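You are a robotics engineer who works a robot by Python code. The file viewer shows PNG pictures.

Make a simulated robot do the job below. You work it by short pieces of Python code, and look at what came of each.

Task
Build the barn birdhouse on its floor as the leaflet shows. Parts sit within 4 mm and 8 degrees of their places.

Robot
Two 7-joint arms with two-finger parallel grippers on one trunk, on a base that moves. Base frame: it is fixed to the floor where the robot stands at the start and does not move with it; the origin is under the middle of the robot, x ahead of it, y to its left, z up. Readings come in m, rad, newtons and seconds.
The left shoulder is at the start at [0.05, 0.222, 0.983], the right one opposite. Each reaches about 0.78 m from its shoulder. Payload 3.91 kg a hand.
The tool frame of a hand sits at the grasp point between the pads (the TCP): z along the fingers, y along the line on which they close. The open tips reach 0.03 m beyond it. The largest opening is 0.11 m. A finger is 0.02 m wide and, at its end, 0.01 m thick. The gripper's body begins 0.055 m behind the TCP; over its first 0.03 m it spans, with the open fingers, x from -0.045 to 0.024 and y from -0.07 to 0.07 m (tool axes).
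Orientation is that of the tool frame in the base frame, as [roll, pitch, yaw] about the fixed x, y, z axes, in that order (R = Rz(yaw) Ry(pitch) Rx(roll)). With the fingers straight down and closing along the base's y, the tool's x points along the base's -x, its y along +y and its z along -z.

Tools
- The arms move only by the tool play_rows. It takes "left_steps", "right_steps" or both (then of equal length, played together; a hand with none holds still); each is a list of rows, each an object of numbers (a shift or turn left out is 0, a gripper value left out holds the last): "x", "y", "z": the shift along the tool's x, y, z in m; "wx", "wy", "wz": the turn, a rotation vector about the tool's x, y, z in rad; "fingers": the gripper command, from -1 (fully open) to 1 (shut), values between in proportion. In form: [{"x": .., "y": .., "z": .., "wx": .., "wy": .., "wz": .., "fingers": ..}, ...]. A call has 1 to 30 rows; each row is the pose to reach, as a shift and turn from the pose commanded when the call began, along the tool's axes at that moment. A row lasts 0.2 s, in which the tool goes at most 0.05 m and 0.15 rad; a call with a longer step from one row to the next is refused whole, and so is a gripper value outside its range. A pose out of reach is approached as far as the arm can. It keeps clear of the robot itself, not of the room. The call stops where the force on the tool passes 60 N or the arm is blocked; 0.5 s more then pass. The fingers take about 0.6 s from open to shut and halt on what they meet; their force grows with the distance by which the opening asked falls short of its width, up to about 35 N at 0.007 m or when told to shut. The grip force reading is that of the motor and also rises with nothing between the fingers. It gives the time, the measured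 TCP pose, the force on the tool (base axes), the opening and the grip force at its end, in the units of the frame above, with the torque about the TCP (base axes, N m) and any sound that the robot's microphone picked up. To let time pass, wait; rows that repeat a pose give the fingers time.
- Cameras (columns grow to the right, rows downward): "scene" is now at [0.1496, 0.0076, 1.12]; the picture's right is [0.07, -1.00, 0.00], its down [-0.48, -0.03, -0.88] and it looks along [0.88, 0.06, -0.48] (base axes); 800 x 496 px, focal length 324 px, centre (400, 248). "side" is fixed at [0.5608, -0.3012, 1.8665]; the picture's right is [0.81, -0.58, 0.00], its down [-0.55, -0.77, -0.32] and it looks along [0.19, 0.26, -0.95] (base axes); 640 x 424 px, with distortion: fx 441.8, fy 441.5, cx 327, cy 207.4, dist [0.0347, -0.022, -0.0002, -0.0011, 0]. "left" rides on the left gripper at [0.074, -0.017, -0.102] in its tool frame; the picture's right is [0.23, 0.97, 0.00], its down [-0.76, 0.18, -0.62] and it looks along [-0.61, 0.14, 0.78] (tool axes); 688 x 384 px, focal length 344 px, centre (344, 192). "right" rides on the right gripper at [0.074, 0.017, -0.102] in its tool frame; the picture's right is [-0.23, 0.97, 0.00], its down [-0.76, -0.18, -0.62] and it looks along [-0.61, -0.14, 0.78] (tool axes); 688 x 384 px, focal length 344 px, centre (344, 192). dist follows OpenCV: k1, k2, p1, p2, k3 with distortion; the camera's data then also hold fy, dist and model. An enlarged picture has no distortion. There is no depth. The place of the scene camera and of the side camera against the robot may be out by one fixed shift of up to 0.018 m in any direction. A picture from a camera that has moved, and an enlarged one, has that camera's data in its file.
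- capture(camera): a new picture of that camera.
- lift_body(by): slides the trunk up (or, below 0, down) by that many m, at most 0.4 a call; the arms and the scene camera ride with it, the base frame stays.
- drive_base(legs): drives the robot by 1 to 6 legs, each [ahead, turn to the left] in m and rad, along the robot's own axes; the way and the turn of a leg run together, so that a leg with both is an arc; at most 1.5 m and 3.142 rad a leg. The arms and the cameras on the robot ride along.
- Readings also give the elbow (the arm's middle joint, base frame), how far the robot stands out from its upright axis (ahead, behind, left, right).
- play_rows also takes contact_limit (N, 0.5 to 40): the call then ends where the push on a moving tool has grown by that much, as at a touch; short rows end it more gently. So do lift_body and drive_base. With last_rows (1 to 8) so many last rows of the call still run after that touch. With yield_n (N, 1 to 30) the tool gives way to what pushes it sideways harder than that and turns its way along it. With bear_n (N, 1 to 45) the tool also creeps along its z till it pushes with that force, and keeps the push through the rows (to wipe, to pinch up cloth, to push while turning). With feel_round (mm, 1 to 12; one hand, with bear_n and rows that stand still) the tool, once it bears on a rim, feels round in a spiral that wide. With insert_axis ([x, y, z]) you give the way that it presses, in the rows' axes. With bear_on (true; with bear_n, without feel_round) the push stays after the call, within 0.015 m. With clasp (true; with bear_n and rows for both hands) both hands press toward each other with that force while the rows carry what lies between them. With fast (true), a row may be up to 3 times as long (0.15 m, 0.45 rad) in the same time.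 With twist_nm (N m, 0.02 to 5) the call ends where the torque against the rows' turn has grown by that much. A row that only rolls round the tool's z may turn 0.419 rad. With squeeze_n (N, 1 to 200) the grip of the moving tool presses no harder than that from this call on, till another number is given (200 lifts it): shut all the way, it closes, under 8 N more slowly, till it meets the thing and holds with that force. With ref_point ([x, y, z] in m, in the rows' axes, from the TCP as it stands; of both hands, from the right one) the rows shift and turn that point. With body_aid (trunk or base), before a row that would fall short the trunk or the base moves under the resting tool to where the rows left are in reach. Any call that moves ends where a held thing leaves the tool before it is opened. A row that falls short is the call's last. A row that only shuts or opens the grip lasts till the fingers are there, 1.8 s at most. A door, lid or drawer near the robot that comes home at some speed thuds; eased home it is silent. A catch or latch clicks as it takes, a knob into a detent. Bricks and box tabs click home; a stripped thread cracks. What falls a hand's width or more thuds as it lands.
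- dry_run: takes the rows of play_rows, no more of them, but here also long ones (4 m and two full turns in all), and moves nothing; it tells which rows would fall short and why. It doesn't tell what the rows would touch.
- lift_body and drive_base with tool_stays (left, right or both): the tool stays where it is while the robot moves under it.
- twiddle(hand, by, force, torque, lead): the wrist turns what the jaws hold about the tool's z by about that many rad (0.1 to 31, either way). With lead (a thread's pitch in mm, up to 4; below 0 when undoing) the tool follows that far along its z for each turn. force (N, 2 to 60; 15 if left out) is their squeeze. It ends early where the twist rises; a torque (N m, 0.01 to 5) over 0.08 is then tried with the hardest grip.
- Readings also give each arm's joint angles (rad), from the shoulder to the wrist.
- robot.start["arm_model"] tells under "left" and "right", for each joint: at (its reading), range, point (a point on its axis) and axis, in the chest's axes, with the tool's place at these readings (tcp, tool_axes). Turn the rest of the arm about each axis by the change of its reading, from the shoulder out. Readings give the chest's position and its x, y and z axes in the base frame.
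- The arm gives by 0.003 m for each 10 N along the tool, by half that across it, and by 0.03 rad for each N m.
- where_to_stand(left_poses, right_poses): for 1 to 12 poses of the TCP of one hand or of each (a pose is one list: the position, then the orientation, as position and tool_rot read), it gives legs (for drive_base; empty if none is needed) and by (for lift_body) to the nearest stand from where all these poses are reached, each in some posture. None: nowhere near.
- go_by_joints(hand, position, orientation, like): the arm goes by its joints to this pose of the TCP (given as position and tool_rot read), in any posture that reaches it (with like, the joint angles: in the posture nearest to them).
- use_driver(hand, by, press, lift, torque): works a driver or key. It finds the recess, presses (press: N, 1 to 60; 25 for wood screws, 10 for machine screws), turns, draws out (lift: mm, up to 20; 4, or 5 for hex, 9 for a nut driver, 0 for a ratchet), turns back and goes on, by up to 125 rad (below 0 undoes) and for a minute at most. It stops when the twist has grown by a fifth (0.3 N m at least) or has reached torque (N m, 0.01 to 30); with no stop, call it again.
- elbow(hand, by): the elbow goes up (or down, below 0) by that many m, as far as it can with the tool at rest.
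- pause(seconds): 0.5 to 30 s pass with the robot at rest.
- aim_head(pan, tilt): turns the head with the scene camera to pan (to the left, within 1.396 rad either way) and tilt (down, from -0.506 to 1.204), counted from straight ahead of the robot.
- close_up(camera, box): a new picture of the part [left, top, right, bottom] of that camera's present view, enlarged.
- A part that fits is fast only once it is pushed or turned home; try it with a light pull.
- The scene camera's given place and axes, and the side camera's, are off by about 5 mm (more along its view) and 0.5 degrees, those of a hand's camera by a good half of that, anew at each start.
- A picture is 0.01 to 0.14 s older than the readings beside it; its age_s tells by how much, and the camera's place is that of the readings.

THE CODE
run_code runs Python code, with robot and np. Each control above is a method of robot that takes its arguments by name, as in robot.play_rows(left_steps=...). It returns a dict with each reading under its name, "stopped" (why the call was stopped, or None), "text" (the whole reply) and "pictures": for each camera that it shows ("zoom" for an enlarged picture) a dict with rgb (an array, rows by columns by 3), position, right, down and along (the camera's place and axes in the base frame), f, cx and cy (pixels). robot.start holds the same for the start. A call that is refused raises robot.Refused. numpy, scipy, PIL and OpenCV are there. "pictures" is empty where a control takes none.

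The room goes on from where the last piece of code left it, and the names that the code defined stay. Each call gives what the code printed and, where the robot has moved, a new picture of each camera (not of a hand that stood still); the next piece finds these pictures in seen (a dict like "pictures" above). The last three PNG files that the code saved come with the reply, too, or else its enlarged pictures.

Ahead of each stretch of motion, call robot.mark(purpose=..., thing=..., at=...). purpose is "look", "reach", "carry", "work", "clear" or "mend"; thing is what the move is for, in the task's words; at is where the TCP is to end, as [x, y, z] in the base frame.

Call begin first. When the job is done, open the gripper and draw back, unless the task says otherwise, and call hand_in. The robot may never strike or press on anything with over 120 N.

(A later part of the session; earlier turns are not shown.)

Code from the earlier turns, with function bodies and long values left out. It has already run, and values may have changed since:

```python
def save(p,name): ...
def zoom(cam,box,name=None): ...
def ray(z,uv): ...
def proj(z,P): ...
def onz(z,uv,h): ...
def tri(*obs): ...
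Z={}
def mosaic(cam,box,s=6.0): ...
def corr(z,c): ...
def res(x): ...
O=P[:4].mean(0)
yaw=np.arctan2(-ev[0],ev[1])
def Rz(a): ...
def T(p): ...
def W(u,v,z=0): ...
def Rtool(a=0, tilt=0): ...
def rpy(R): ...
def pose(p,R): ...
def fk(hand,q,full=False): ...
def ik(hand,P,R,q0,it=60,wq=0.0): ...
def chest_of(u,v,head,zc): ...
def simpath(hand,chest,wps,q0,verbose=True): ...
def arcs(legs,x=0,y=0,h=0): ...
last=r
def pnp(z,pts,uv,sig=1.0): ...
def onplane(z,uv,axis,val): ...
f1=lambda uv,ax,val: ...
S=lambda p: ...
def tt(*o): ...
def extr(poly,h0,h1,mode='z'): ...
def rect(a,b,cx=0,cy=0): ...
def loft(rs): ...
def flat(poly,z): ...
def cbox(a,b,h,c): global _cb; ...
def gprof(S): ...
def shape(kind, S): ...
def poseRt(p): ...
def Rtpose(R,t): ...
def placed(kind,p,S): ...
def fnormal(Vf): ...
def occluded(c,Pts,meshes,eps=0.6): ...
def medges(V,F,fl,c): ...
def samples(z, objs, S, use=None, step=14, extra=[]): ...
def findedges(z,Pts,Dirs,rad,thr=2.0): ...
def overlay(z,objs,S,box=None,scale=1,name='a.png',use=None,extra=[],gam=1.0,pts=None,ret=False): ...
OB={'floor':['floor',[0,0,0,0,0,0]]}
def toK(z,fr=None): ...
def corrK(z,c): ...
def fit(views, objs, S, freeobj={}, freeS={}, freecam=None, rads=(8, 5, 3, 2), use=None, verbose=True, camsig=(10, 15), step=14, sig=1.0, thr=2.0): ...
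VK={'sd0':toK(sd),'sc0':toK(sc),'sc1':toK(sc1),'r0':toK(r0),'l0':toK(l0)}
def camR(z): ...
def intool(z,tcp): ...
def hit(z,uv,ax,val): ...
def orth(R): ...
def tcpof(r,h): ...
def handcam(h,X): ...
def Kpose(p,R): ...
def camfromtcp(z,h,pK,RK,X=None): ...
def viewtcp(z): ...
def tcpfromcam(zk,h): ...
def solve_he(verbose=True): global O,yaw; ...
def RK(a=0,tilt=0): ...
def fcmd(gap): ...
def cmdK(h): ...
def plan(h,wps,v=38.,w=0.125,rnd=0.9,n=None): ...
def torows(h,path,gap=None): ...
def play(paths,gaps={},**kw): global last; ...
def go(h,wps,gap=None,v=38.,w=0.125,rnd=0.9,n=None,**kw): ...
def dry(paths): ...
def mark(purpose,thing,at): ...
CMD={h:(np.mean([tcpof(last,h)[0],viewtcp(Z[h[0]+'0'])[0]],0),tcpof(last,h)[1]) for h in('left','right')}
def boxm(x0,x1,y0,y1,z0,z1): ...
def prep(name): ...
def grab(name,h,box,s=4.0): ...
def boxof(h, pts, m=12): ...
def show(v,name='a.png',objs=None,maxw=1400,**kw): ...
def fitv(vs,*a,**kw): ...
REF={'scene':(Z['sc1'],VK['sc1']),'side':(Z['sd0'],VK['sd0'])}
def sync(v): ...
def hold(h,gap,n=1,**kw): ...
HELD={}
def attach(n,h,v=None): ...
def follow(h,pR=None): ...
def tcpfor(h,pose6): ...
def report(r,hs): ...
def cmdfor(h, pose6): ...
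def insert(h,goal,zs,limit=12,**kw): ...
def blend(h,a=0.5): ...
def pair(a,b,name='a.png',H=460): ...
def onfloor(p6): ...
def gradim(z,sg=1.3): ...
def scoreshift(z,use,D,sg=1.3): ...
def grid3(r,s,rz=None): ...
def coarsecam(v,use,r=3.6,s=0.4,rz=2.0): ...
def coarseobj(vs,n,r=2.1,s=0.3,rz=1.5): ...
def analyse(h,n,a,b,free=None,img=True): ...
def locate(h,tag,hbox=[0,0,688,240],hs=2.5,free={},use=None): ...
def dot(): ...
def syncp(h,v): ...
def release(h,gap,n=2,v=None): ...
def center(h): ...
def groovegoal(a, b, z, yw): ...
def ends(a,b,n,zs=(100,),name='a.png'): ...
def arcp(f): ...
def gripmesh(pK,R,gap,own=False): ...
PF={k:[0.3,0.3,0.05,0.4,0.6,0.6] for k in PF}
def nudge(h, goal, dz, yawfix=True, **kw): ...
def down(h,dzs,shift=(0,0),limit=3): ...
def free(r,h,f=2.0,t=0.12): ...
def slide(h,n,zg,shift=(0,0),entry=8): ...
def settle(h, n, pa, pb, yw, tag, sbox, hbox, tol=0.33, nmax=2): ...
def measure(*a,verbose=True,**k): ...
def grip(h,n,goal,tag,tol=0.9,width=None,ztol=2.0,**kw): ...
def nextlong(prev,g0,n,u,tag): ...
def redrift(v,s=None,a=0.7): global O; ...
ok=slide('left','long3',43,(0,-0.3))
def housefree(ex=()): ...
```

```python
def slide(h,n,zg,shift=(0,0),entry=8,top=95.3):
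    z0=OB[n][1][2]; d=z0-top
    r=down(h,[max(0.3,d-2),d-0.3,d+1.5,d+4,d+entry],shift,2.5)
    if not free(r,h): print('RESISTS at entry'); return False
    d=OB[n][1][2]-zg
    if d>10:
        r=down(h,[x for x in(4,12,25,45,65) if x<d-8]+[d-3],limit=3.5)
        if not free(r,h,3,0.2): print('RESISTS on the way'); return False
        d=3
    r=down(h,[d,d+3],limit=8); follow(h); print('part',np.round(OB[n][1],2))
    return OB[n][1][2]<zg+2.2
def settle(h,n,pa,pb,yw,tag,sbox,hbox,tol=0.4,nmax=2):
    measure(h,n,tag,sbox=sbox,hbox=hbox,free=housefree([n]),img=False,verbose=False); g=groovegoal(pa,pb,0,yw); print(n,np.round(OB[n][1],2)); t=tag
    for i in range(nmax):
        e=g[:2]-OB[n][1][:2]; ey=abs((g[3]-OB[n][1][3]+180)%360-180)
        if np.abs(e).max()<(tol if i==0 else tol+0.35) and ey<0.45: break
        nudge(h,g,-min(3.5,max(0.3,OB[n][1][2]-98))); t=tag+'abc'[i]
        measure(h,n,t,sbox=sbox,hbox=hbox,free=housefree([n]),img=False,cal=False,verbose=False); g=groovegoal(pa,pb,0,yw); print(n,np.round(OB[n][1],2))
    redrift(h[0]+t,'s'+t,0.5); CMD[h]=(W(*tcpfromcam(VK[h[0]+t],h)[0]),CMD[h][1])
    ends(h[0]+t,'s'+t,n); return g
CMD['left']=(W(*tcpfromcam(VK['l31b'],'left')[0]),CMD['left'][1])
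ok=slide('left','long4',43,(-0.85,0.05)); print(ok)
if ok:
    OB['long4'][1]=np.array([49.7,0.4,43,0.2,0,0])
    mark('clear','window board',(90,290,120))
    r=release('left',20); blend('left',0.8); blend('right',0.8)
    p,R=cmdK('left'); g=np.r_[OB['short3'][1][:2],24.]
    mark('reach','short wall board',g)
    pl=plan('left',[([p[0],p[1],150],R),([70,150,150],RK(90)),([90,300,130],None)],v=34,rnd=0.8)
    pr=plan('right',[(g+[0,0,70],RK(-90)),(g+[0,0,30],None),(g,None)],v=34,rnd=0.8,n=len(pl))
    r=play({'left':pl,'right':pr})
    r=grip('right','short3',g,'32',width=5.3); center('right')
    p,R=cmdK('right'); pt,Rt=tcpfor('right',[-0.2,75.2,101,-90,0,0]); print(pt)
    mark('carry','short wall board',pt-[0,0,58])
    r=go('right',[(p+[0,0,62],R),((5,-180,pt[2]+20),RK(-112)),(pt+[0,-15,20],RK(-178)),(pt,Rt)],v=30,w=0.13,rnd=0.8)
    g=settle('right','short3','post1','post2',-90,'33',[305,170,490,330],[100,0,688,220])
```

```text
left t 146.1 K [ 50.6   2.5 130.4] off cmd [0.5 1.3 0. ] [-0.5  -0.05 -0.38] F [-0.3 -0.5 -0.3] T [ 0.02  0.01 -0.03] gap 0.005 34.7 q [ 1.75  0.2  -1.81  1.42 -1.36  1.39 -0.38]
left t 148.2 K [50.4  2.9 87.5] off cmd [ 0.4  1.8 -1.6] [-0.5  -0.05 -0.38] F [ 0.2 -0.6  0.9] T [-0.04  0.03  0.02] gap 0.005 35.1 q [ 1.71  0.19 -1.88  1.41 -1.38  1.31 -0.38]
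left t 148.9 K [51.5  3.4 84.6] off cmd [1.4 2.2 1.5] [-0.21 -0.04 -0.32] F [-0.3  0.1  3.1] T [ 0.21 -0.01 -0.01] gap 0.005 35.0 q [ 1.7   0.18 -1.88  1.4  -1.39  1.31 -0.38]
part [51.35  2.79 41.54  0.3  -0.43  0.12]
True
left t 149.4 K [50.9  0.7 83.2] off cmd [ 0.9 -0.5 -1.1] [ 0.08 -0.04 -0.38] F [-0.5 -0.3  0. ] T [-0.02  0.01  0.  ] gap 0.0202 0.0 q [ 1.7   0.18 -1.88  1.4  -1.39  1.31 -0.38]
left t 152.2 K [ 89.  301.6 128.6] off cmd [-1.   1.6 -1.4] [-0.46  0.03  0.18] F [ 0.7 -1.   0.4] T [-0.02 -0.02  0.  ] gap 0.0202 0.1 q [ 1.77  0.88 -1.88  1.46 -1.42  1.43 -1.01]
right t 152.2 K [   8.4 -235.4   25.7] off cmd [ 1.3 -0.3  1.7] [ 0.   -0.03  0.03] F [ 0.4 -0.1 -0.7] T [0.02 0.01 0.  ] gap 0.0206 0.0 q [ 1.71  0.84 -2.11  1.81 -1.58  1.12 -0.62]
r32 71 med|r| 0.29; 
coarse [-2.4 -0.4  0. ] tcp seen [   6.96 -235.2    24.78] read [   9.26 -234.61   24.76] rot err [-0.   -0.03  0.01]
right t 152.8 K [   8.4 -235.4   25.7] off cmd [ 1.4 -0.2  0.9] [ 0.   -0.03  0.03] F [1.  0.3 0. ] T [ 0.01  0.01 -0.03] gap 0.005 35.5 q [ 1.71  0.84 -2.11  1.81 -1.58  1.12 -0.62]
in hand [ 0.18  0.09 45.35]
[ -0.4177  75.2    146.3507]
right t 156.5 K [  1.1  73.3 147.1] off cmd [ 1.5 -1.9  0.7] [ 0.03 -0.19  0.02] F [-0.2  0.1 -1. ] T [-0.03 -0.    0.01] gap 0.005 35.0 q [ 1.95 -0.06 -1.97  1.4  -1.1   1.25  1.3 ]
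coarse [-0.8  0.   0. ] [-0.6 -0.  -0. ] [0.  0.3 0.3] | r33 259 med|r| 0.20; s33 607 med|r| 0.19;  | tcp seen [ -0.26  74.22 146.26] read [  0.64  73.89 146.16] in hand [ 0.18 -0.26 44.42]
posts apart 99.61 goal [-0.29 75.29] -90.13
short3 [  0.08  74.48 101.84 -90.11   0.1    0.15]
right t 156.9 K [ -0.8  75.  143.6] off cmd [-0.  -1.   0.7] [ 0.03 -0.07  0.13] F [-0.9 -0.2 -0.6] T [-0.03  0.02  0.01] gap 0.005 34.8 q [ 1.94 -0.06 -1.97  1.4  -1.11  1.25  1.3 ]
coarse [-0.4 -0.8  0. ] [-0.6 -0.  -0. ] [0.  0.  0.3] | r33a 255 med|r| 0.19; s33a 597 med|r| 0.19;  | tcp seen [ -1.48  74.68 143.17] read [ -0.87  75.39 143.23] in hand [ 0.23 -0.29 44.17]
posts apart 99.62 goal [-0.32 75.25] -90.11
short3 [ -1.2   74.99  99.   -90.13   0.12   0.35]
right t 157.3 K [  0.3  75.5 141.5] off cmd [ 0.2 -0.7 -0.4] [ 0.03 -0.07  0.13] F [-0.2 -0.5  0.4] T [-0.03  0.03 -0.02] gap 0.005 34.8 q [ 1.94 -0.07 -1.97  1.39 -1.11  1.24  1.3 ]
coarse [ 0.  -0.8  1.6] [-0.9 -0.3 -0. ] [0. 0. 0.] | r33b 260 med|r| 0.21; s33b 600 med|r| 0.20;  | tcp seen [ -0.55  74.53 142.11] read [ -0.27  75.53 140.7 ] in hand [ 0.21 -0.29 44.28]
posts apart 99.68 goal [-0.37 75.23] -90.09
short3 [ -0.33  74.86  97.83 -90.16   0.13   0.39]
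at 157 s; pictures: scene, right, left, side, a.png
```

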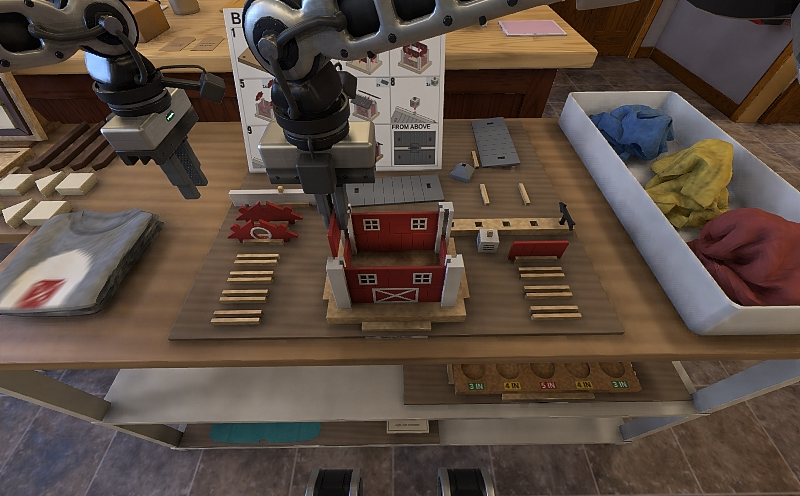

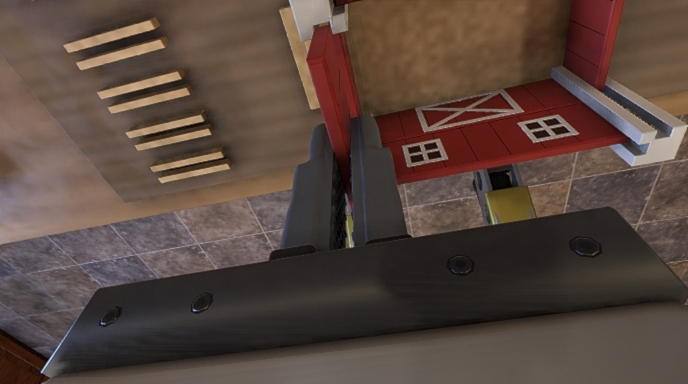

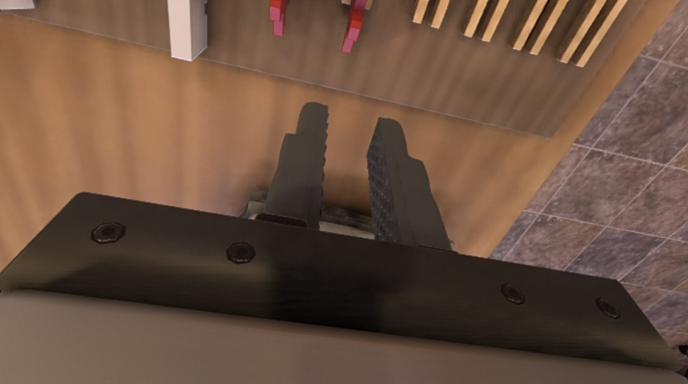

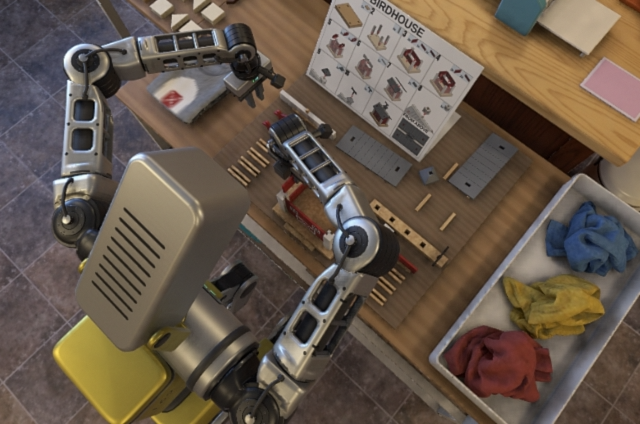

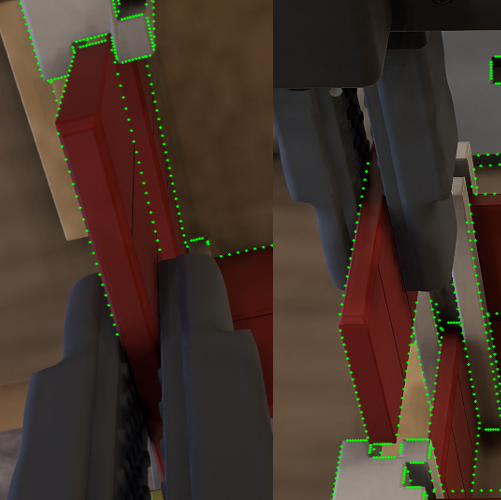

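```python
ok=slide('right','short3',43,(0,0.3)); print(ok)
if ok:
    OB['short3'][1]=np.array([-0.3,75.1,43,-90.1,0,0])
    mark('clear','short wall board',(0,75,148))
    r=release('right',20); blend('right',0.6)
    p,R=cmdK('right'); g=np.r_[OB['short4'][1][:2],24.]
    mark('reach','short wall board',g)
    r=go('right',[([p[0],p[1],148],R),([30,-140,148],RK(-122)),(g+[0,0,68],RK(-90)),(g+[0,0,28],None),(g,None)],v=34,rnd=0.8)
    r=grip('right','short4',g,'34',width=5.3); center('right')
    p,R=cmdK('right'); pt,Rt=tcpfor('right',[0.3,-74.7,101,-90,0,0]); print(pt)
    mark('carry','short wall board',pt-[0,0,58])
    r=go('right',[(p+[0,0,66],R),((30,-190,pt[2]+16),RK(-125)),(pt+[0,-5,20],RK(-178)),(pt,Rt)],v=30,w=0.13,rnd=0.8)
    g=settle('right','short4','post3','post4',-90,'35',[305,170,490,330],[100,0,688,220])
```

```text
right t 158.7 K [  0.7  76.9 131.5] off cmd [ 1.2  2.1 -0.1] [ 0.03 -0.19  0.13] F [-0.2  0.6 -0.2] T [-0.01  0.01  0.  ] gap 0.005 35.5 q [ 1.92 -0.08 -1.99  1.39 -1.12  1.23  1.3 ]
right t 160.9 K [ 1.  76.3 90.4] off cmd [1.5 1.5 0.1] [ 0.03 -0.19  0.13] F [-0.2 -0.4  0.8] T [ 0.02 -0.01  0.  ] gap 0.005 35.1 q [ 1.85 -0.09 -2.04  1.38 -1.18  1.16  1.32]
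right t 161.7 K [ 0.3 75.7 87.2] off cmd [0.8 0.9 2.9] [ 0.15 -0.19  0.13] F [0.1 0.1 6.4] T [-0.    0.07 -0.04] gap 0.005 35.0 q [ 1.84 -0.1  -2.05  1.38 -1.18  1.15  1.32]
part [  0.63  76.16  42.92 -90.1    0.23   0.19]
True
right t 162.1 K [ 0.3 75.8 86.8] off cmd [0.8 1.  0.2] [ 0.15 -0.07  0.13] F [-0.3  0.1  0. ] T [ 0.01 -0.    0.02] gap 0.02 0.1 q [ 1.84 -0.1  -2.04  1.38 -1.18  1.15  1.32]
right t 166.2 K [  42.8 -236.    22.4] off cmd [-0.3 -0.9 -1.6] [-0.    0.32  0.03] F [-0.9 -0.5  0.3] T [-0.01  0.   -0.01] gap 0.02 0.0 q [ 1.69  0.76 -2.1   1.64 -1.51  1.13 -0.73]
r34 29 med|r| 0.28; 
coarse [-0.4  0.4  1.6] tcp seen [  42.6  -235.56   23.99] read [  43.05 -235.77   22.55] rot err [-0.1   0.24  0.05]
right t 166.7 K [  43.3 -235.9   22.6] off cmd [ 0.7 -0.3 -1.4] [-0.    0.21  0.09] F [ 1.1 -0.7  0.4] T [ 0.   -0.07 -0.02] gap 0.0053 35.3 q [ 1.69  0.76 -2.1   1.64 -1.51  1.13 -0.73]
in hand [ 0.58  0.73 44.69]
[ -0.2869 -74.7    145.688 ]
right t 170.5 K [  0.5 -74.2 146.2] off cmd [0.8 0.5 0.5] [-0.26  0.12 -0.04] F [-0.4  0.3 -0.6] T [-0.03  0.05  0.01] gap 0.0053 35.0 q [ 2.01  0.39 -2.05  1.78 -1.22  1.22  1.22]
coarse [-0.8  0.4  0. ] [-0. -0. -0.] [0.  0.3 0.6] | r35 222 med|r| 0.21; s35 588 med|r| 0.16;  | tcp seen [  0.39 -74.33 145.66] read [  0.79 -74.67 145.75] in hand [ 0.56 -0.38 44.16]
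posts apart 99.88 goal [  0.11 -74.91] -89.64
short4 [  0.83 -74.13 101.49 -90.04  -0.27   0.25]
right t 171.2 K [ -0.4 -74.6 142. ] off cmd [ 0.6  0.9 -0.2] [-0.21  0.12 -0.21] F [ 0.6 -0.  -0.9] T [-0.02 -0.02  0.  ] gap 0.0053 34.6 q [ 2.    0.39 -2.05  1.78 -1.22  1.21  1.22]
coarse [ 0.  -0.8  0.8] [-0.3 -0.  -0. ] [0. 0. 0.] | r35a 210 med|r| 0.18; s35a 583 med|r| 0.14;  | tcp seen [  0.22 -74.96 142.23] read [  0.14 -74.32 141.61] in hand [ 0.56 -0.32 44.22]
posts apart 99.89 goal [  0.02 -74.95] -89.63
short4 [  0.67 -74.84  98.   -89.95  -0.36   0.22]
at 171 s; pictures: scene, right, side, a.png
```

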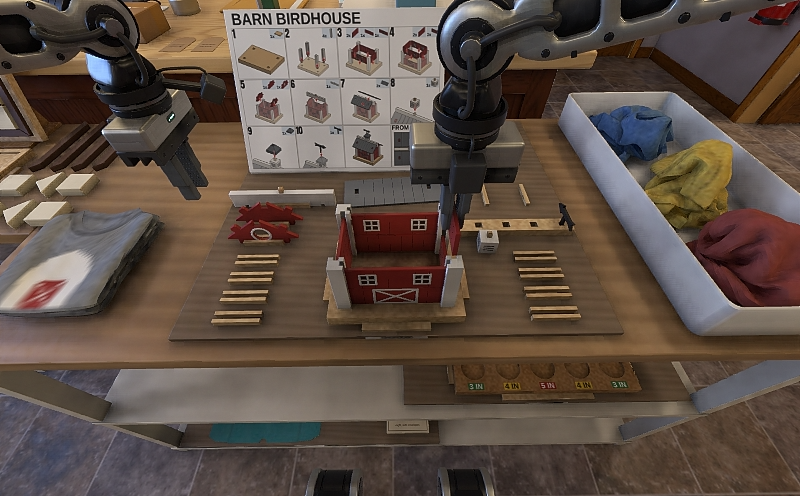

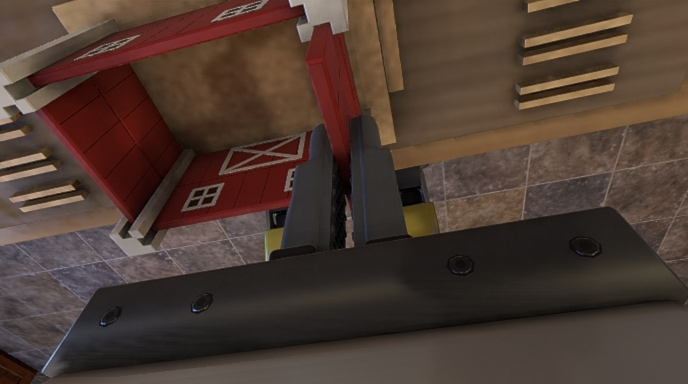

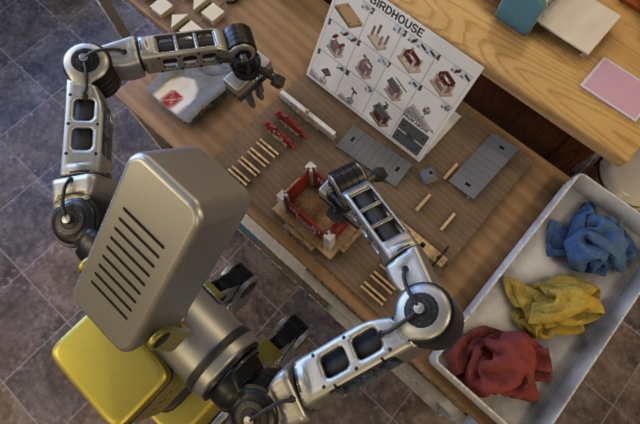

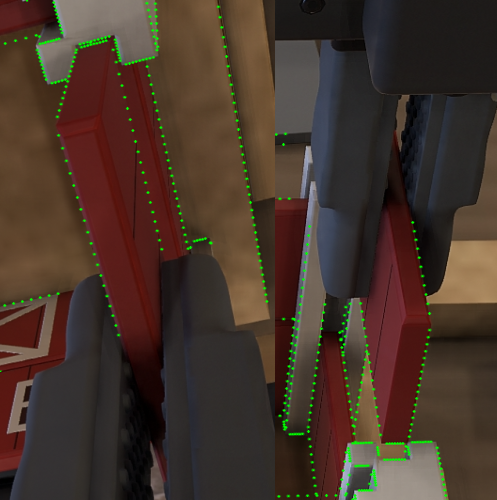

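```python
ok=slide('right','short4',43,(-0.6,-0.1)); print(ok)
if ok:
    OB['short4'][1]=np.array([0.1,-74.9,43,-89.7,0,0])
    mark('clear','short wall board',(20,-300,140))
    r=release('right',20); blend('right',0.6)
    p,R=cmdK('right'); g=np.r_[OB['gableH'][1][:2],25.]
    mark('reach','gable with the hole',g)
    pr=plan('right',[([p[0],p[1],148],R),([20,-300,150],RK(-110))],v=30,rnd=0.8)
    pl=plan('left',[(g+[0,0,75],RK(90)),(g+[0,0,30],None),(g,None)],v=34,rnd=0.8,n=len(pr))
    r=play({'left':pl,'right':pr})
    r=grip('left','gableH',g,'36',width=5.3); center('left')
    p,R=cmdK('left'); pt,Rt=tcpfor('left',[0.1,-75,101,90,0,0]); print(pt)
    mark('carry','gable with the hole',pt-[0,0,15])
    r=go('left',[(p+[0,0,70],R),((80,205,pt[2]+20),RK(100)),(pt+[0,15,22],RK(178)),(pt,Rt)],v=30,w=0.13,rnd=0.8)
    g=settle('left','gableH','post3','post4',90,'37',[305,150,500,330],[0,0,620,220])
```

```text
right t 172.7 K [ -0.  -74.3 130.8] off cmd [ 0.4  0.8 -0.7] [-0.21  0.06 -0.21] F [ 0.1 -0.  -0.3] T [-0.01 -0.01 -0.02] gap 0.0053 35.1 q [ 1.99  0.39 -2.07  1.79 -1.24  1.19  1.23]
right t 174.8 K [ -1.5 -74.8  91.6] off cmd [-1.1  0.3  1.4] [-0.21  0.12 -0.21] F [ 0.9  0.5 -0.4] T [ 0.04  0.   -0.03] gap 0.0053 35.5 q [ 1.91  0.37 -2.11  1.78 -1.32  1.12  1.26]
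right t 175.5 K [  1.  -75.   86.4] off cmd [1.3 0.1 2.2] [-0.21  0.12 -0.21] F [-0.3  0.2  0.9] T [0.01 0.06 0.  ] gap 0.0053 35.1 q [ 1.9   0.37 -2.12  1.78 -1.33  1.11  1.26]
part [  1.43 -74.84  42.18 -89.86  -0.3    0.19]
True
right t 176.0 K [ -0.4 -75.1  86.8] off cmd [-0.  -0.1  0.8] [-0.21  0.12 -0.21] F [ 0.3 -0.3  0.2] T [0.   0.01 0.01] gap 0.0201 0.0 q [ 1.9   0.37 -2.12  1.78 -1.33  1.12  1.26]
left t 179.2 K [ 88.9 235.5  25.5] off cmd [-1.3  0.6  0.5] [-0.23  0.09  0.35] F [ 0.5 -0.  -0.5] T [ 0.04 -0.04  0.  ] gap 0.0202 0.0 q [ 1.57  0.71 -1.94  1.42 -1.51  1.21 -0.85]
right t 179.2 K [  17.2 -300.8  151.1] off cmd [-2.8 -0.8  1.1] [ 0.02 -0.11 -0.14] F [-0.8 -0.2  0.4] T [-0.   -0.01 -0.01] gap 0.0201 0.1 q [ 2.02  1.01 -2.1   1.79 -1.37  1.39 -0.52]
l36 274 med|r| 0.48; 
coarse [ 0.  -0.8 -0.8] tcp seen [ 89.1  235.63  24.84] read [ 88.98 236.39  25.62] rot err [-0.23  0.01  0.24]
left t 179.7 K [ 90.5 236.   23. ] off cmd [ 0.4  1.  -2. ] [-0.23  0.09  0.35] F [-0.2 -0.8 -0.8] T [ 0.03 -0.01  0.  ] gap 0.0202 0.1 q [ 1.57  0.7  -1.93  1.42 -1.51  1.21 -0.85]
left t 180.3 K [ 90.4 235.9  23.4] off cmd [ 0.2  0.9 -1.6] [-0.23  0.09  0.35] F [0.1 0.3 0.4] T [ 0.03  0.01 -0.01] gap 0.0055 35.6 q [ 1.57  0.7  -1.93  1.42 -1.51  1.21 -0.85]
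in hand [-0.18 -0.01 45.8 ]
[  0.1555 -75.     146.8023]
left t 184.4 K [  3.3 -74.3 146.9] off cmd [3.1 0.7 0.1] [-0.38  0.45 -0.15] F [ 0.2 -0.2  0.1] T [-0.   -0.02  0.04] gap 0.0055 35.1 q [ 1.84 -0.01 -1.86  1.4  -1.25  1.34  1.34]
coarse [-0.8  0.4  0. ] [-0. -0. -0.] [-0.3 -0.3  0.6] | l37 305 med|r| 0.25; s37 664 med|r| 0.16;  | tcp seen [  2.53 -73.79 147.19] read [  3.13 -74.   147.31] in hand [-0.52  0.02 45.04]
posts apart 99.95 goal [ -0.05 -74.94] 90.28
gableH [  1.78 -74.   102.15  89.74  -0.12   0.54]
left t 185.0 K [ -0.3 -75.1 144.1] off cmd [1.4 0.8 0.8] [-0.21  0.33  0.23] F [-0.4  0.4 -0.4] T [ 0.    0.   -0.03] gap 0.0055 34.6 q [ 1.83 -0.01 -1.86  1.41 -1.25  1.33  1.36]
coarse [ 0.   0.4 -0.4] [-0. -0. -0.] [0. 0. 0.] | l37a 305 med|r| 0.19; s37a 667 med|r| 0.17;  | tcp seen [  0.46 -74.94 144.22] read [  0.37 -75.39 144.47] in hand [-0.45 -0.01 44.88]
posts apart 99.88 goal [ -0.14 -74.94] 90.26
gableH [ -0.18 -75.11  99.33  90.59  -0.09   0.47]
at 185 s; pictures: scene, right, left, side, a.png
```

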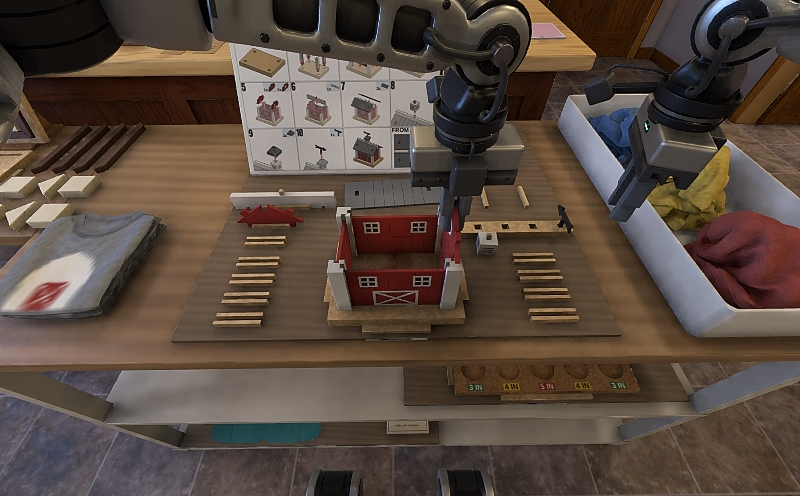

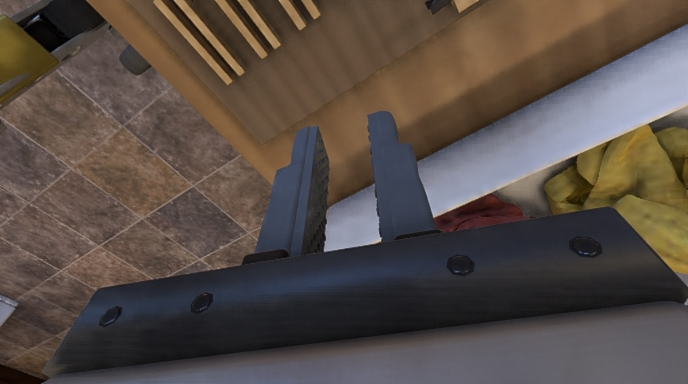

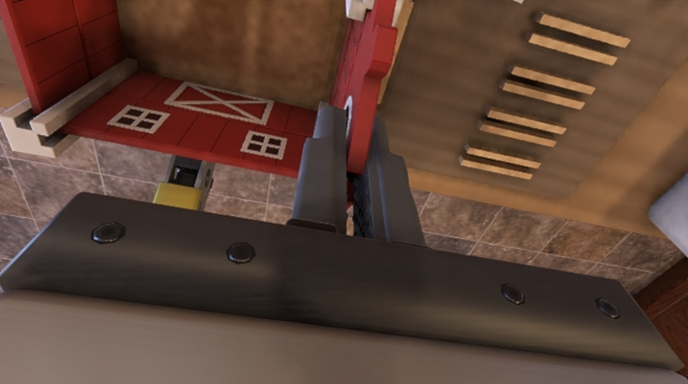

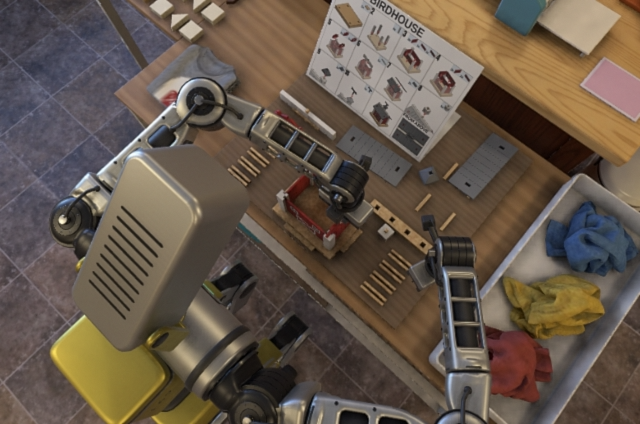

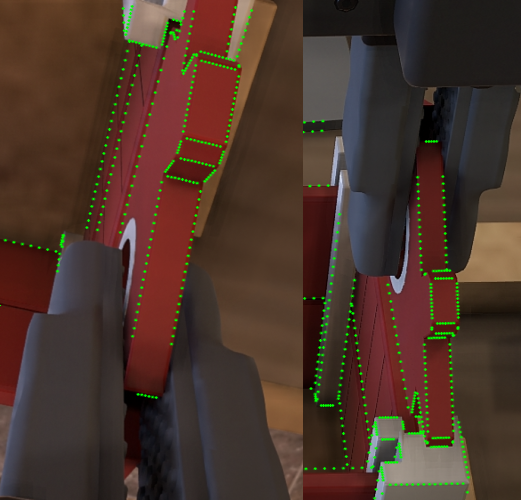

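```python
ok=slide('left','gableH',83.3,(0,0.1),entry=6); print(ok)
measure('left','gableH','38',sbox=[305,150,500,330],hbox=[0,0,620,220],free=housefree(['gableH']),img=False,cal=False,verbose=False); ends('l38','s38','gableH')
for k_ in ['gableH','short3','short4','long3','long4']: print(k_,np.round(OB[k_][1],2))
```

```text
left t 186.3 K [  1.2 -75.2 135.3] off cmd [ 0.8 -0.4  1.1] [-0.33  0.33  0.23] F [-0.4 -1.  -0.3] T [-0.    0.04 -0.01] gap 0.0055 35.1 q [ 1.82 -0.02 -1.87  1.41 -1.26  1.32  1.36]
left t 187.2 K [  0.8 -74.7 128.4] off cmd [0.3 0.1 3.2] [-0.33  0.1   0.17] F [0.4 0.2 5.9] T [ 0.03 -0.12  0.01] gap 0.0055 35.3 q [ 1.81 -0.02 -1.88  1.41 -1.28  1.3   1.37]
part [  0.4  -74.98  83.5   90.63  -0.18   0.17]
True
coarse [-0.4  0.4 -0.8] [-0. -0. -0.] [0. 0. 0.] | l38 294 med|r| 0.18; s38 658 med|r| 0.17;  | tcp seen [  0.27 -75.05 128.52] read [  0.64 -75.59 129.28] in hand [-0.59  0.01 45.03]
gableH [ -0.24 -75.34  83.49  90.59  -0.24   0.23]
short3 [ -0.65  75.04  42.49 -90.12  -0.25  -0.16]
short4 [  0.1  -75.12  42.98 -89.84  -0.02  -0.02]
long3 [-50.54   0.18  41.94  -0.06  -0.1    0.4 ]
long4 [48.03  0.54 42.87  0.12 -0.01  0.99]
at 187 s; pictures: scene, left, side, a.png
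```

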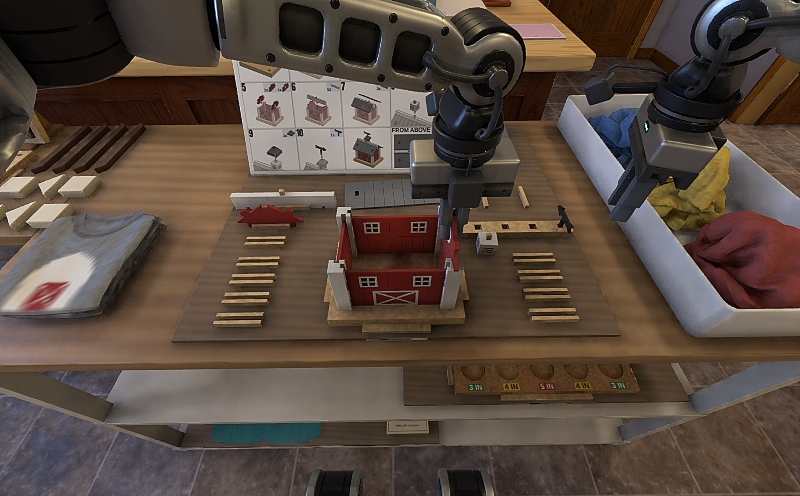

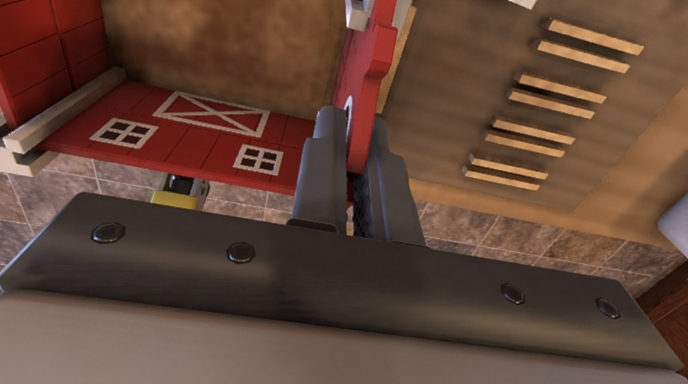

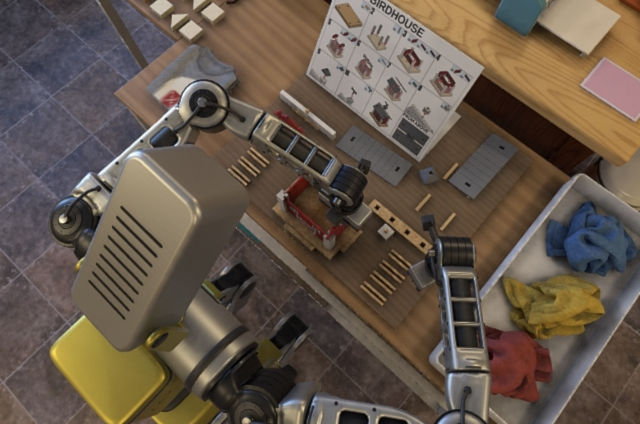

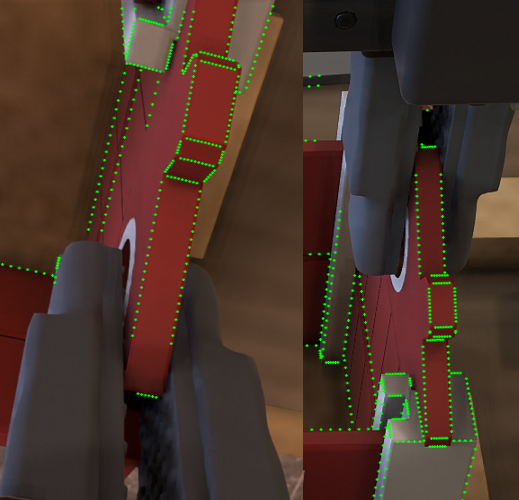

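```python
for k_,u_ in(('long3',-50.),('long4',49.8)): OB[k_][1]=np.array([u_,0.3,40.8,0.1,0,0])
for k_ in('short3','short4'): OB[k_][1][2]=40.8
fitv(['l38','s38'],{k_:[0.3,0.3,1,0.2,0.1,0.3] for k_ in['long3','long4','short3']},freecam=[],rads=(5,4,3,2))
mark('clear','gable with the hole',(0,-75,185))
r=release('left',20,v='l38')
p,R=cmdK('left'); g=np.r_[OB['gableP'][1][:2],25.]
mark('reach','plain gable',g)
r=go('left',[([p[0],p[1],186],R),([100,160,165],RK(112)),(g+[0,0,75],RK(90)),(g+[0,0,30],None),(g,None)],v=34,w=0.13,rnd=0.8)
r=grip('left','gableP',g,'39',width=5.3); center('left')
p,R=cmdK('left'); pt,Rt=tcpfor('left',[-0.8,75,101,90,0,0]); print(pt)
mark('carry','plain gable',pt-[0,0,17])
r=go('left',[(p+[0,0,70],R),((110,205,pt[2]+18),RK(110)),(pt+[0,5,22],RK(178)),(pt,Rt)],v=30,w=0.13,rnd=0.8)
g=settle('left','gableP','post1','post2',90,'40',[300,150,500,330],[0,0,688,220])
```

```text
l38 297 med|r| 0.24; s38 668 med|r| 0.19; 
long3    [-50.24   0.34  41.52   0.04  -0.01  -0.32] +- [0.09 0.27 0.1  0.09 0.08 0.17]
long4    [49.79  0.3  41.1   0.1   0.    0.16] +- [0.29 0.3  0.35 0.16 0.1  0.28]
short3   [ -0.68  75.25  42.12 -90.17  -0.27  -0.09] +- [0.27 0.17 0.29 0.17 0.09 0.26]
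left t 187.6 K [ -0.7 -74.1 127.5] off cmd [-1.1  0.7 -0.3] [-0.33 -0.02  0.17] F [ 0.7  0.7 -1.1] T [-0.01 -0.02 -0.01] gap 0.0196 0.0 q [ 1.81 -0.02 -1.88  1.42 -1.28  1.3   1.38]
left t 191.7 K [133.6 236.   26.3] off cmd [-1.6  1.1  1.3] [ 0.23  0.09 -0.16] F [ 0.1  0.8 -0.1] T [ 0.02  0.01 -0.05] gap 0.0196 0.3 q [ 1.52  0.58 -1.88  1.15 -1.47  1.25 -1.  ]
l39 170 med|r| 0.46; 
coarse [ 0.  -1.6 -0.8] tcp seen [133.67 234.46  25.56] read [133.58 235.69  26.8 ] rot err [ 0.29 -0.   -0.18]
left t 192.3 K [136.5 236.9  25.6] off cmd [1.3 2.  0.6] [ 0.23  0.09 -0.11] F [ 0.1 -0.1  0.1] T [0. 0. 0.] gap 0.0196 0.1 q [ 1.52  0.57 -1.88  1.14 -1.47  1.25 -1.01]
left t 192.9 K [136.5 236.8  25.5] off cmd [1.3 1.9 0.5] [ 0.23  0.09 -0.11] F [-0.5  0.4  0.2] T [-0.01  0.02 -0.02] gap 0.0055 35.2 q [ 1.52  0.57 -1.88  1.14 -1.47  1.25 -1.01]
in hand [ 0.24  0.   45.88]
[ -0.7678  75.     146.8782]
left t 196.7 K [  0.6  75.5 147.4] off cmd [1.4 0.5 0.5] [ 0.15  0.12 -0.1 ] F [-0.2  0.5 -0.8] T [-0.04  0.02  0.  ] gap 0.0055 35.0 q [ 1.88  0.47 -1.9   1.79 -1.33  1.34  1.25]
coarse [-0.4  0.4  0.4] [-0.3 -0.  -0. ] [ 0.3  0.  -0.3] | l40 407 med|r| 0.29; s40 828 med|r| 0.24;  | tcp seen [  0.73  75.65 147.42] read [  0.93  75.26 147.27] in hand [ 0.52  0.18 45.84]
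posts apart 100.25 goal [-0.48 75.23] 89.97
gableP [  0.82  75.54 101.58  89.92  -0.     0.25]
left t 197.3 K [ -0.8  75.8 143.5] off cmd [1.3 1.1 0.1] [ 0.15  0.12 -0.1 ] F [ 0.6 -0.5  0.1] T [-0.01 -0.02  0.02] gap 0.0055 35.1 q [ 1.87  0.47 -1.9   1.8  -1.34  1.34  1.26]
coarse [ 0.4 -0.4  0.4] [-0.3 -0.  -0. ] [0.  0.  0.3] | l40a 399 med|r| 0.26; s40a 811 med|r| 0.25;  | tcp seen [ -0.74  75.79 144.14] read [ -1.2   76.37 144.04] in hand [ 0.53  0.17 45.83]
posts apart 100.25 goal [-0.5  75.23] 89.96
gableP [-0.61 75.73 98.31 89.93  0.03  0.22]
at 197 s; pictures: scene, left, side, a.png
```

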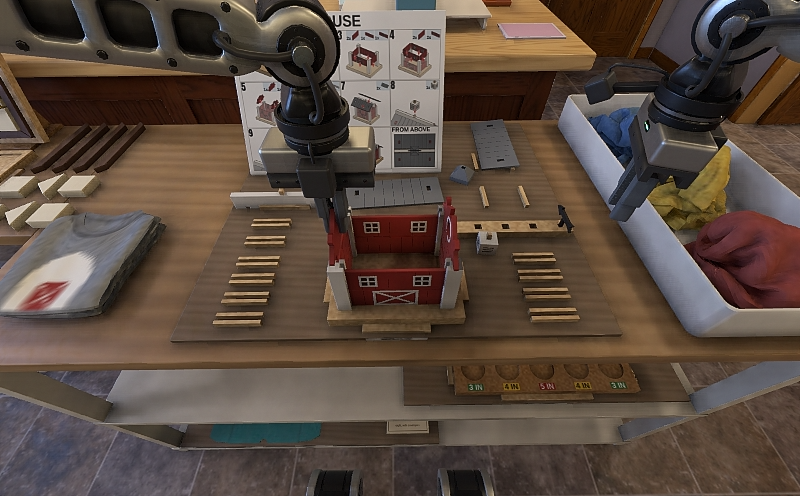

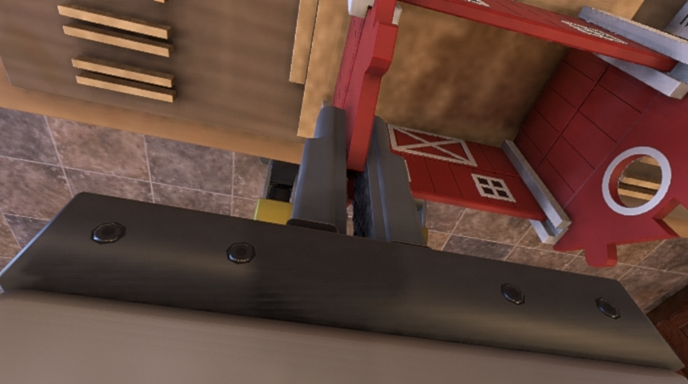

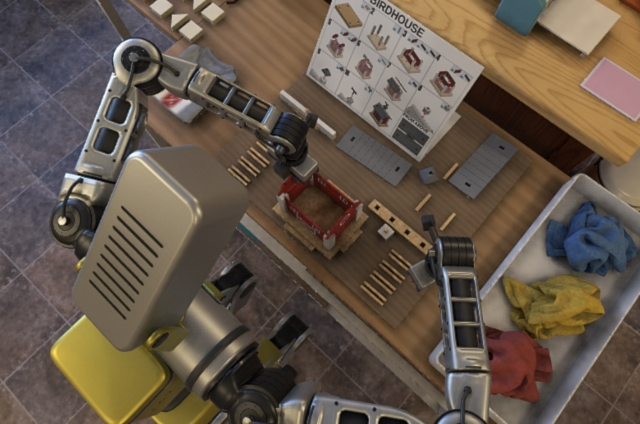

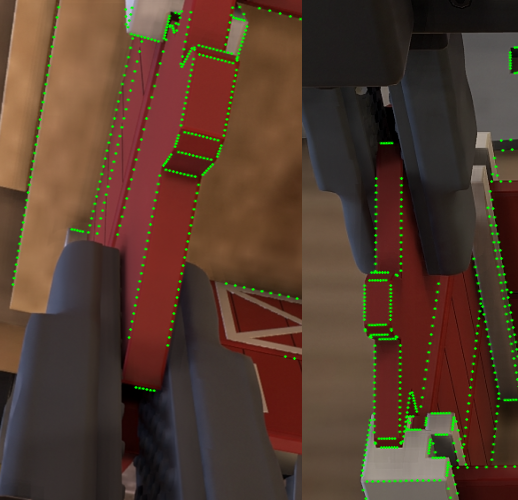

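```python
ok=slide('left','gableP',83.3,(0.05,-0.4),entry=6); print(ok)
measure('left','gableP','41',sbox=[300,150,500,330],hbox=[0,0,688,220],free=housefree(['gableP']),img=False,cal=False,verbose=False); print(np.round(OB['gableP'][1],2)); dot()
if ok and OB['gableP'][1][2]<84.5:
    mark('clear','plain gable',(0,75,185))
    r=release('left',26,v='l41')
    p,R=cmdK('left'); g=np.r_[OB['beam'][1][:2],22.5]
    mark('reach','ridge beam',g)
    pa=plan('left',[([p[0],p[1],184],R),([110,170,165],RK(125)),(g+[0,0,70],RK(90)),(g+[0,0,30],None),(g,None)],v=34,w=0.13,rnd=0.8)
    t=robot.dry_run(left_steps=torows('left',pa))['text']; print(t)
    if t.startswith('every row'):
        r=play({'left':pa})
        r=grip('left','beam',g,'42',width=11.4); center('left')
```

```text
left t 198.6 K [ -1.1  74.3 133.7] off cmd [-0.4 -1.1 -1.4] [ 0.15  0.12 -0.1 ] F [-0.3  0.4  0. ] T [-0.   -0.02 -0.01] gap 0.0055 35.1 q [ 1.85  0.46 -1.91  1.8  -1.36  1.32  1.27]
left t 199.9 K [ -1.   72.7 130.4] off cmd [-0.3 -2.6  4.3] [ 0.09  0.01 -0.1 ] F [0.  0.5 1.1] T [-0.   -0.05  0.04] gap 0.0055 34.9 q [ 1.84  0.46 -1.92  1.8  -1.37  1.31  1.27]
  stopped: stopped in row 2 (left hand): the force on the tool changed by as much as was asked; the commanded pose now lies on the row's line, as far along as the tool got ["stopped in row 2 (left hand): the force on the tool changed by as much as was asked; the commanded pose now lies on the row's line, as far along as the tool got"]
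part [-0.77 72.66 84.6  89.97 -0.01  0.06]
True
coarse [0.  1.2 0. ] [-0.3 -0.  -0. ] [0. 0. 0.] | l41 344 med|r| 0.26; s41 774 med|r| 0.22;  | tcp seen [ -0.86  74.87 129.76] read [ -0.9   73.58 130.17] in hand [ 0.59  0.14 45.88]
[-0.58 74.78 83.88 89.89 -0.01  0.02]
left t 200.4 K [ -0.7  73.2 128.8] off cmd [ 0.3  0.4 -1.6] [0. 0. 0.] F [ 0.   0.1 -0.8] T [-0.04 -0.02  0.01] gap 0.0257 0.1 q [ 1.84  0.46 -1.92  1.8  -1.37  1.31  1.27]
every row is in reach
left t 204.1 K [190.8 223.4  20.3] off cmd [ 0.5  3.3 -2.2] [-0.17  0.32  0.41] F [0.1 0.8 2.1] T [ 0.05 -0.04  0.02] gap 0.0257 0.1 q [ 1.44  0.32 -1.79  0.64 -1.43  1.32 -1.24]
l42 67 med|r| 0.39; 
coarse [-0.8 -2.4  2. ] tcp seen [189.81 220.25  23.5 ] read [190.69 223.2   21.07] rot err [-0.16  0.2   0.33]
left t 204.7 K [190.1 222.2  20.9] off cmd [ 0.3  1.9 -2.6] [-0.06 -0.03  0.18] F [1.9 0.7 2.8] T [ 0.04 -0.01  0.  ] gap 0.0108 35.3 q [ 1.44  0.32 -1.79  0.64 -1.43  1.32 -1.24]
in hand [ 0.12 -0.67 43.8 ]
at 205 s; pictures: scene, left, side, a.png
```

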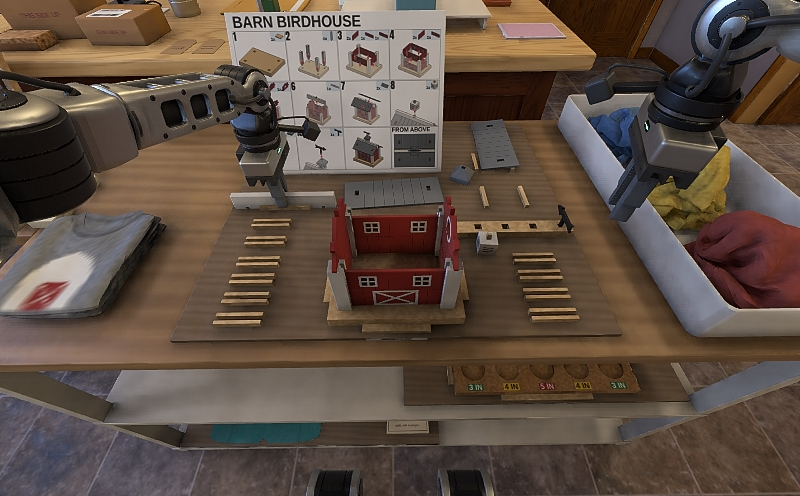

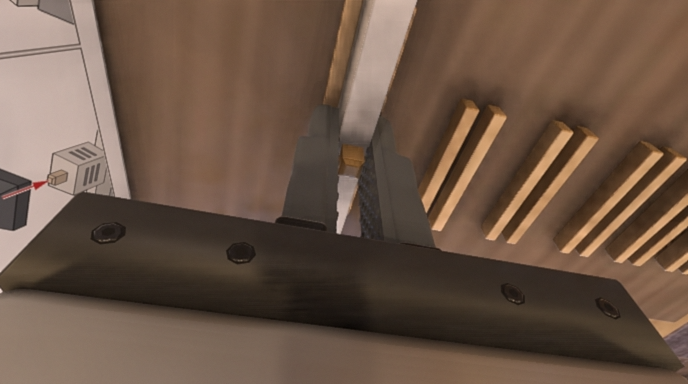

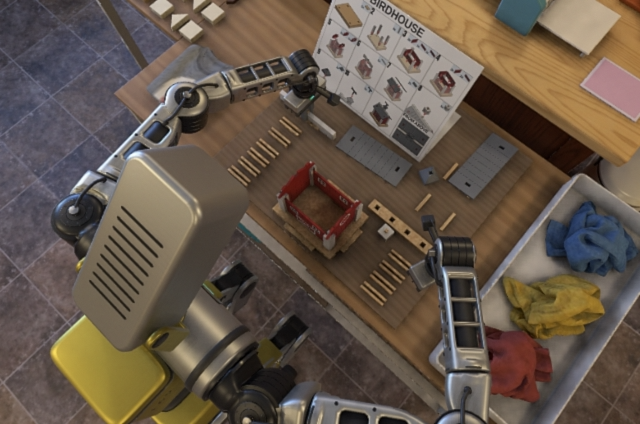

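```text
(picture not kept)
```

```python
def notchgoal():
    t=[poseRt(OB[k][1])[0]@[0,0,54.4]+OB[k][1][:3] for k in('gableP','gableH')]; d=t[0]-t[1]; m=(t[0]+t[1])/2; y_=np.degrees(np.arctan2(d[1],d[0]))-90
    print('notches',np.round(t,2).tolist(),'goal',np.round(m,2),round(y_,2)); return np.array([m[0],m[1],0,y_,0,0])
p,R=cmdK('left'); pt,Rt=tcpfor('left',[-0.8,-0.5,142.5,0,0,0]); print(pt)
mark('carry','ridge beam',pt-[0,0,21])
r=go('left',[(p+[0,0,60],R),((140,180,pt[2]+20),R),(pt+[0,0,22],Rt),(pt,Rt)],v=30,rnd=0.8)
measure('left','beam','43',sbox=[295,150,505,330],hbox=[0,0,688,230],free=housefree(),img=True,verbose=False); print(np.round(OB['beam'][1],2)); g=notchgoal()
```

```text
[ -0.8     -0.2697 186.2955]
left t 208.4 K [ -0.9  -1.4 183.4] off cmd [-0.1 -1.1 -2.9] [0.03 0.26 0.29] F [-0.9  0.4 -0.9] T [ 0.02 -0.    0.02] gap 0.0108 35.1 q [ 1.84  0.25 -1.74  1.63 -1.31  1.46 -0.22]
coarse [-0.8  0.  -0.8] [-0. -0. -0.] [ 0.  -0.9  1.5] | l43 283 med|r| 0.18; s43 840 med|r| 0.26;  | tcp seen [ -1.1   -1.67 183.68] read [ -0.64  -1.8  184.24] in hand [ 1.25  0.23 41.41]
[ -1.57  -2.95 142.27   0.13   0.02   0.26]
notches [[-0.45, 75.25, 138.15], [0.09, -75.35, 137.84]] goal [ -0.18  -0.05 137.99] 0.2
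at 208 s; pictures: scene, left, side, a.png
```

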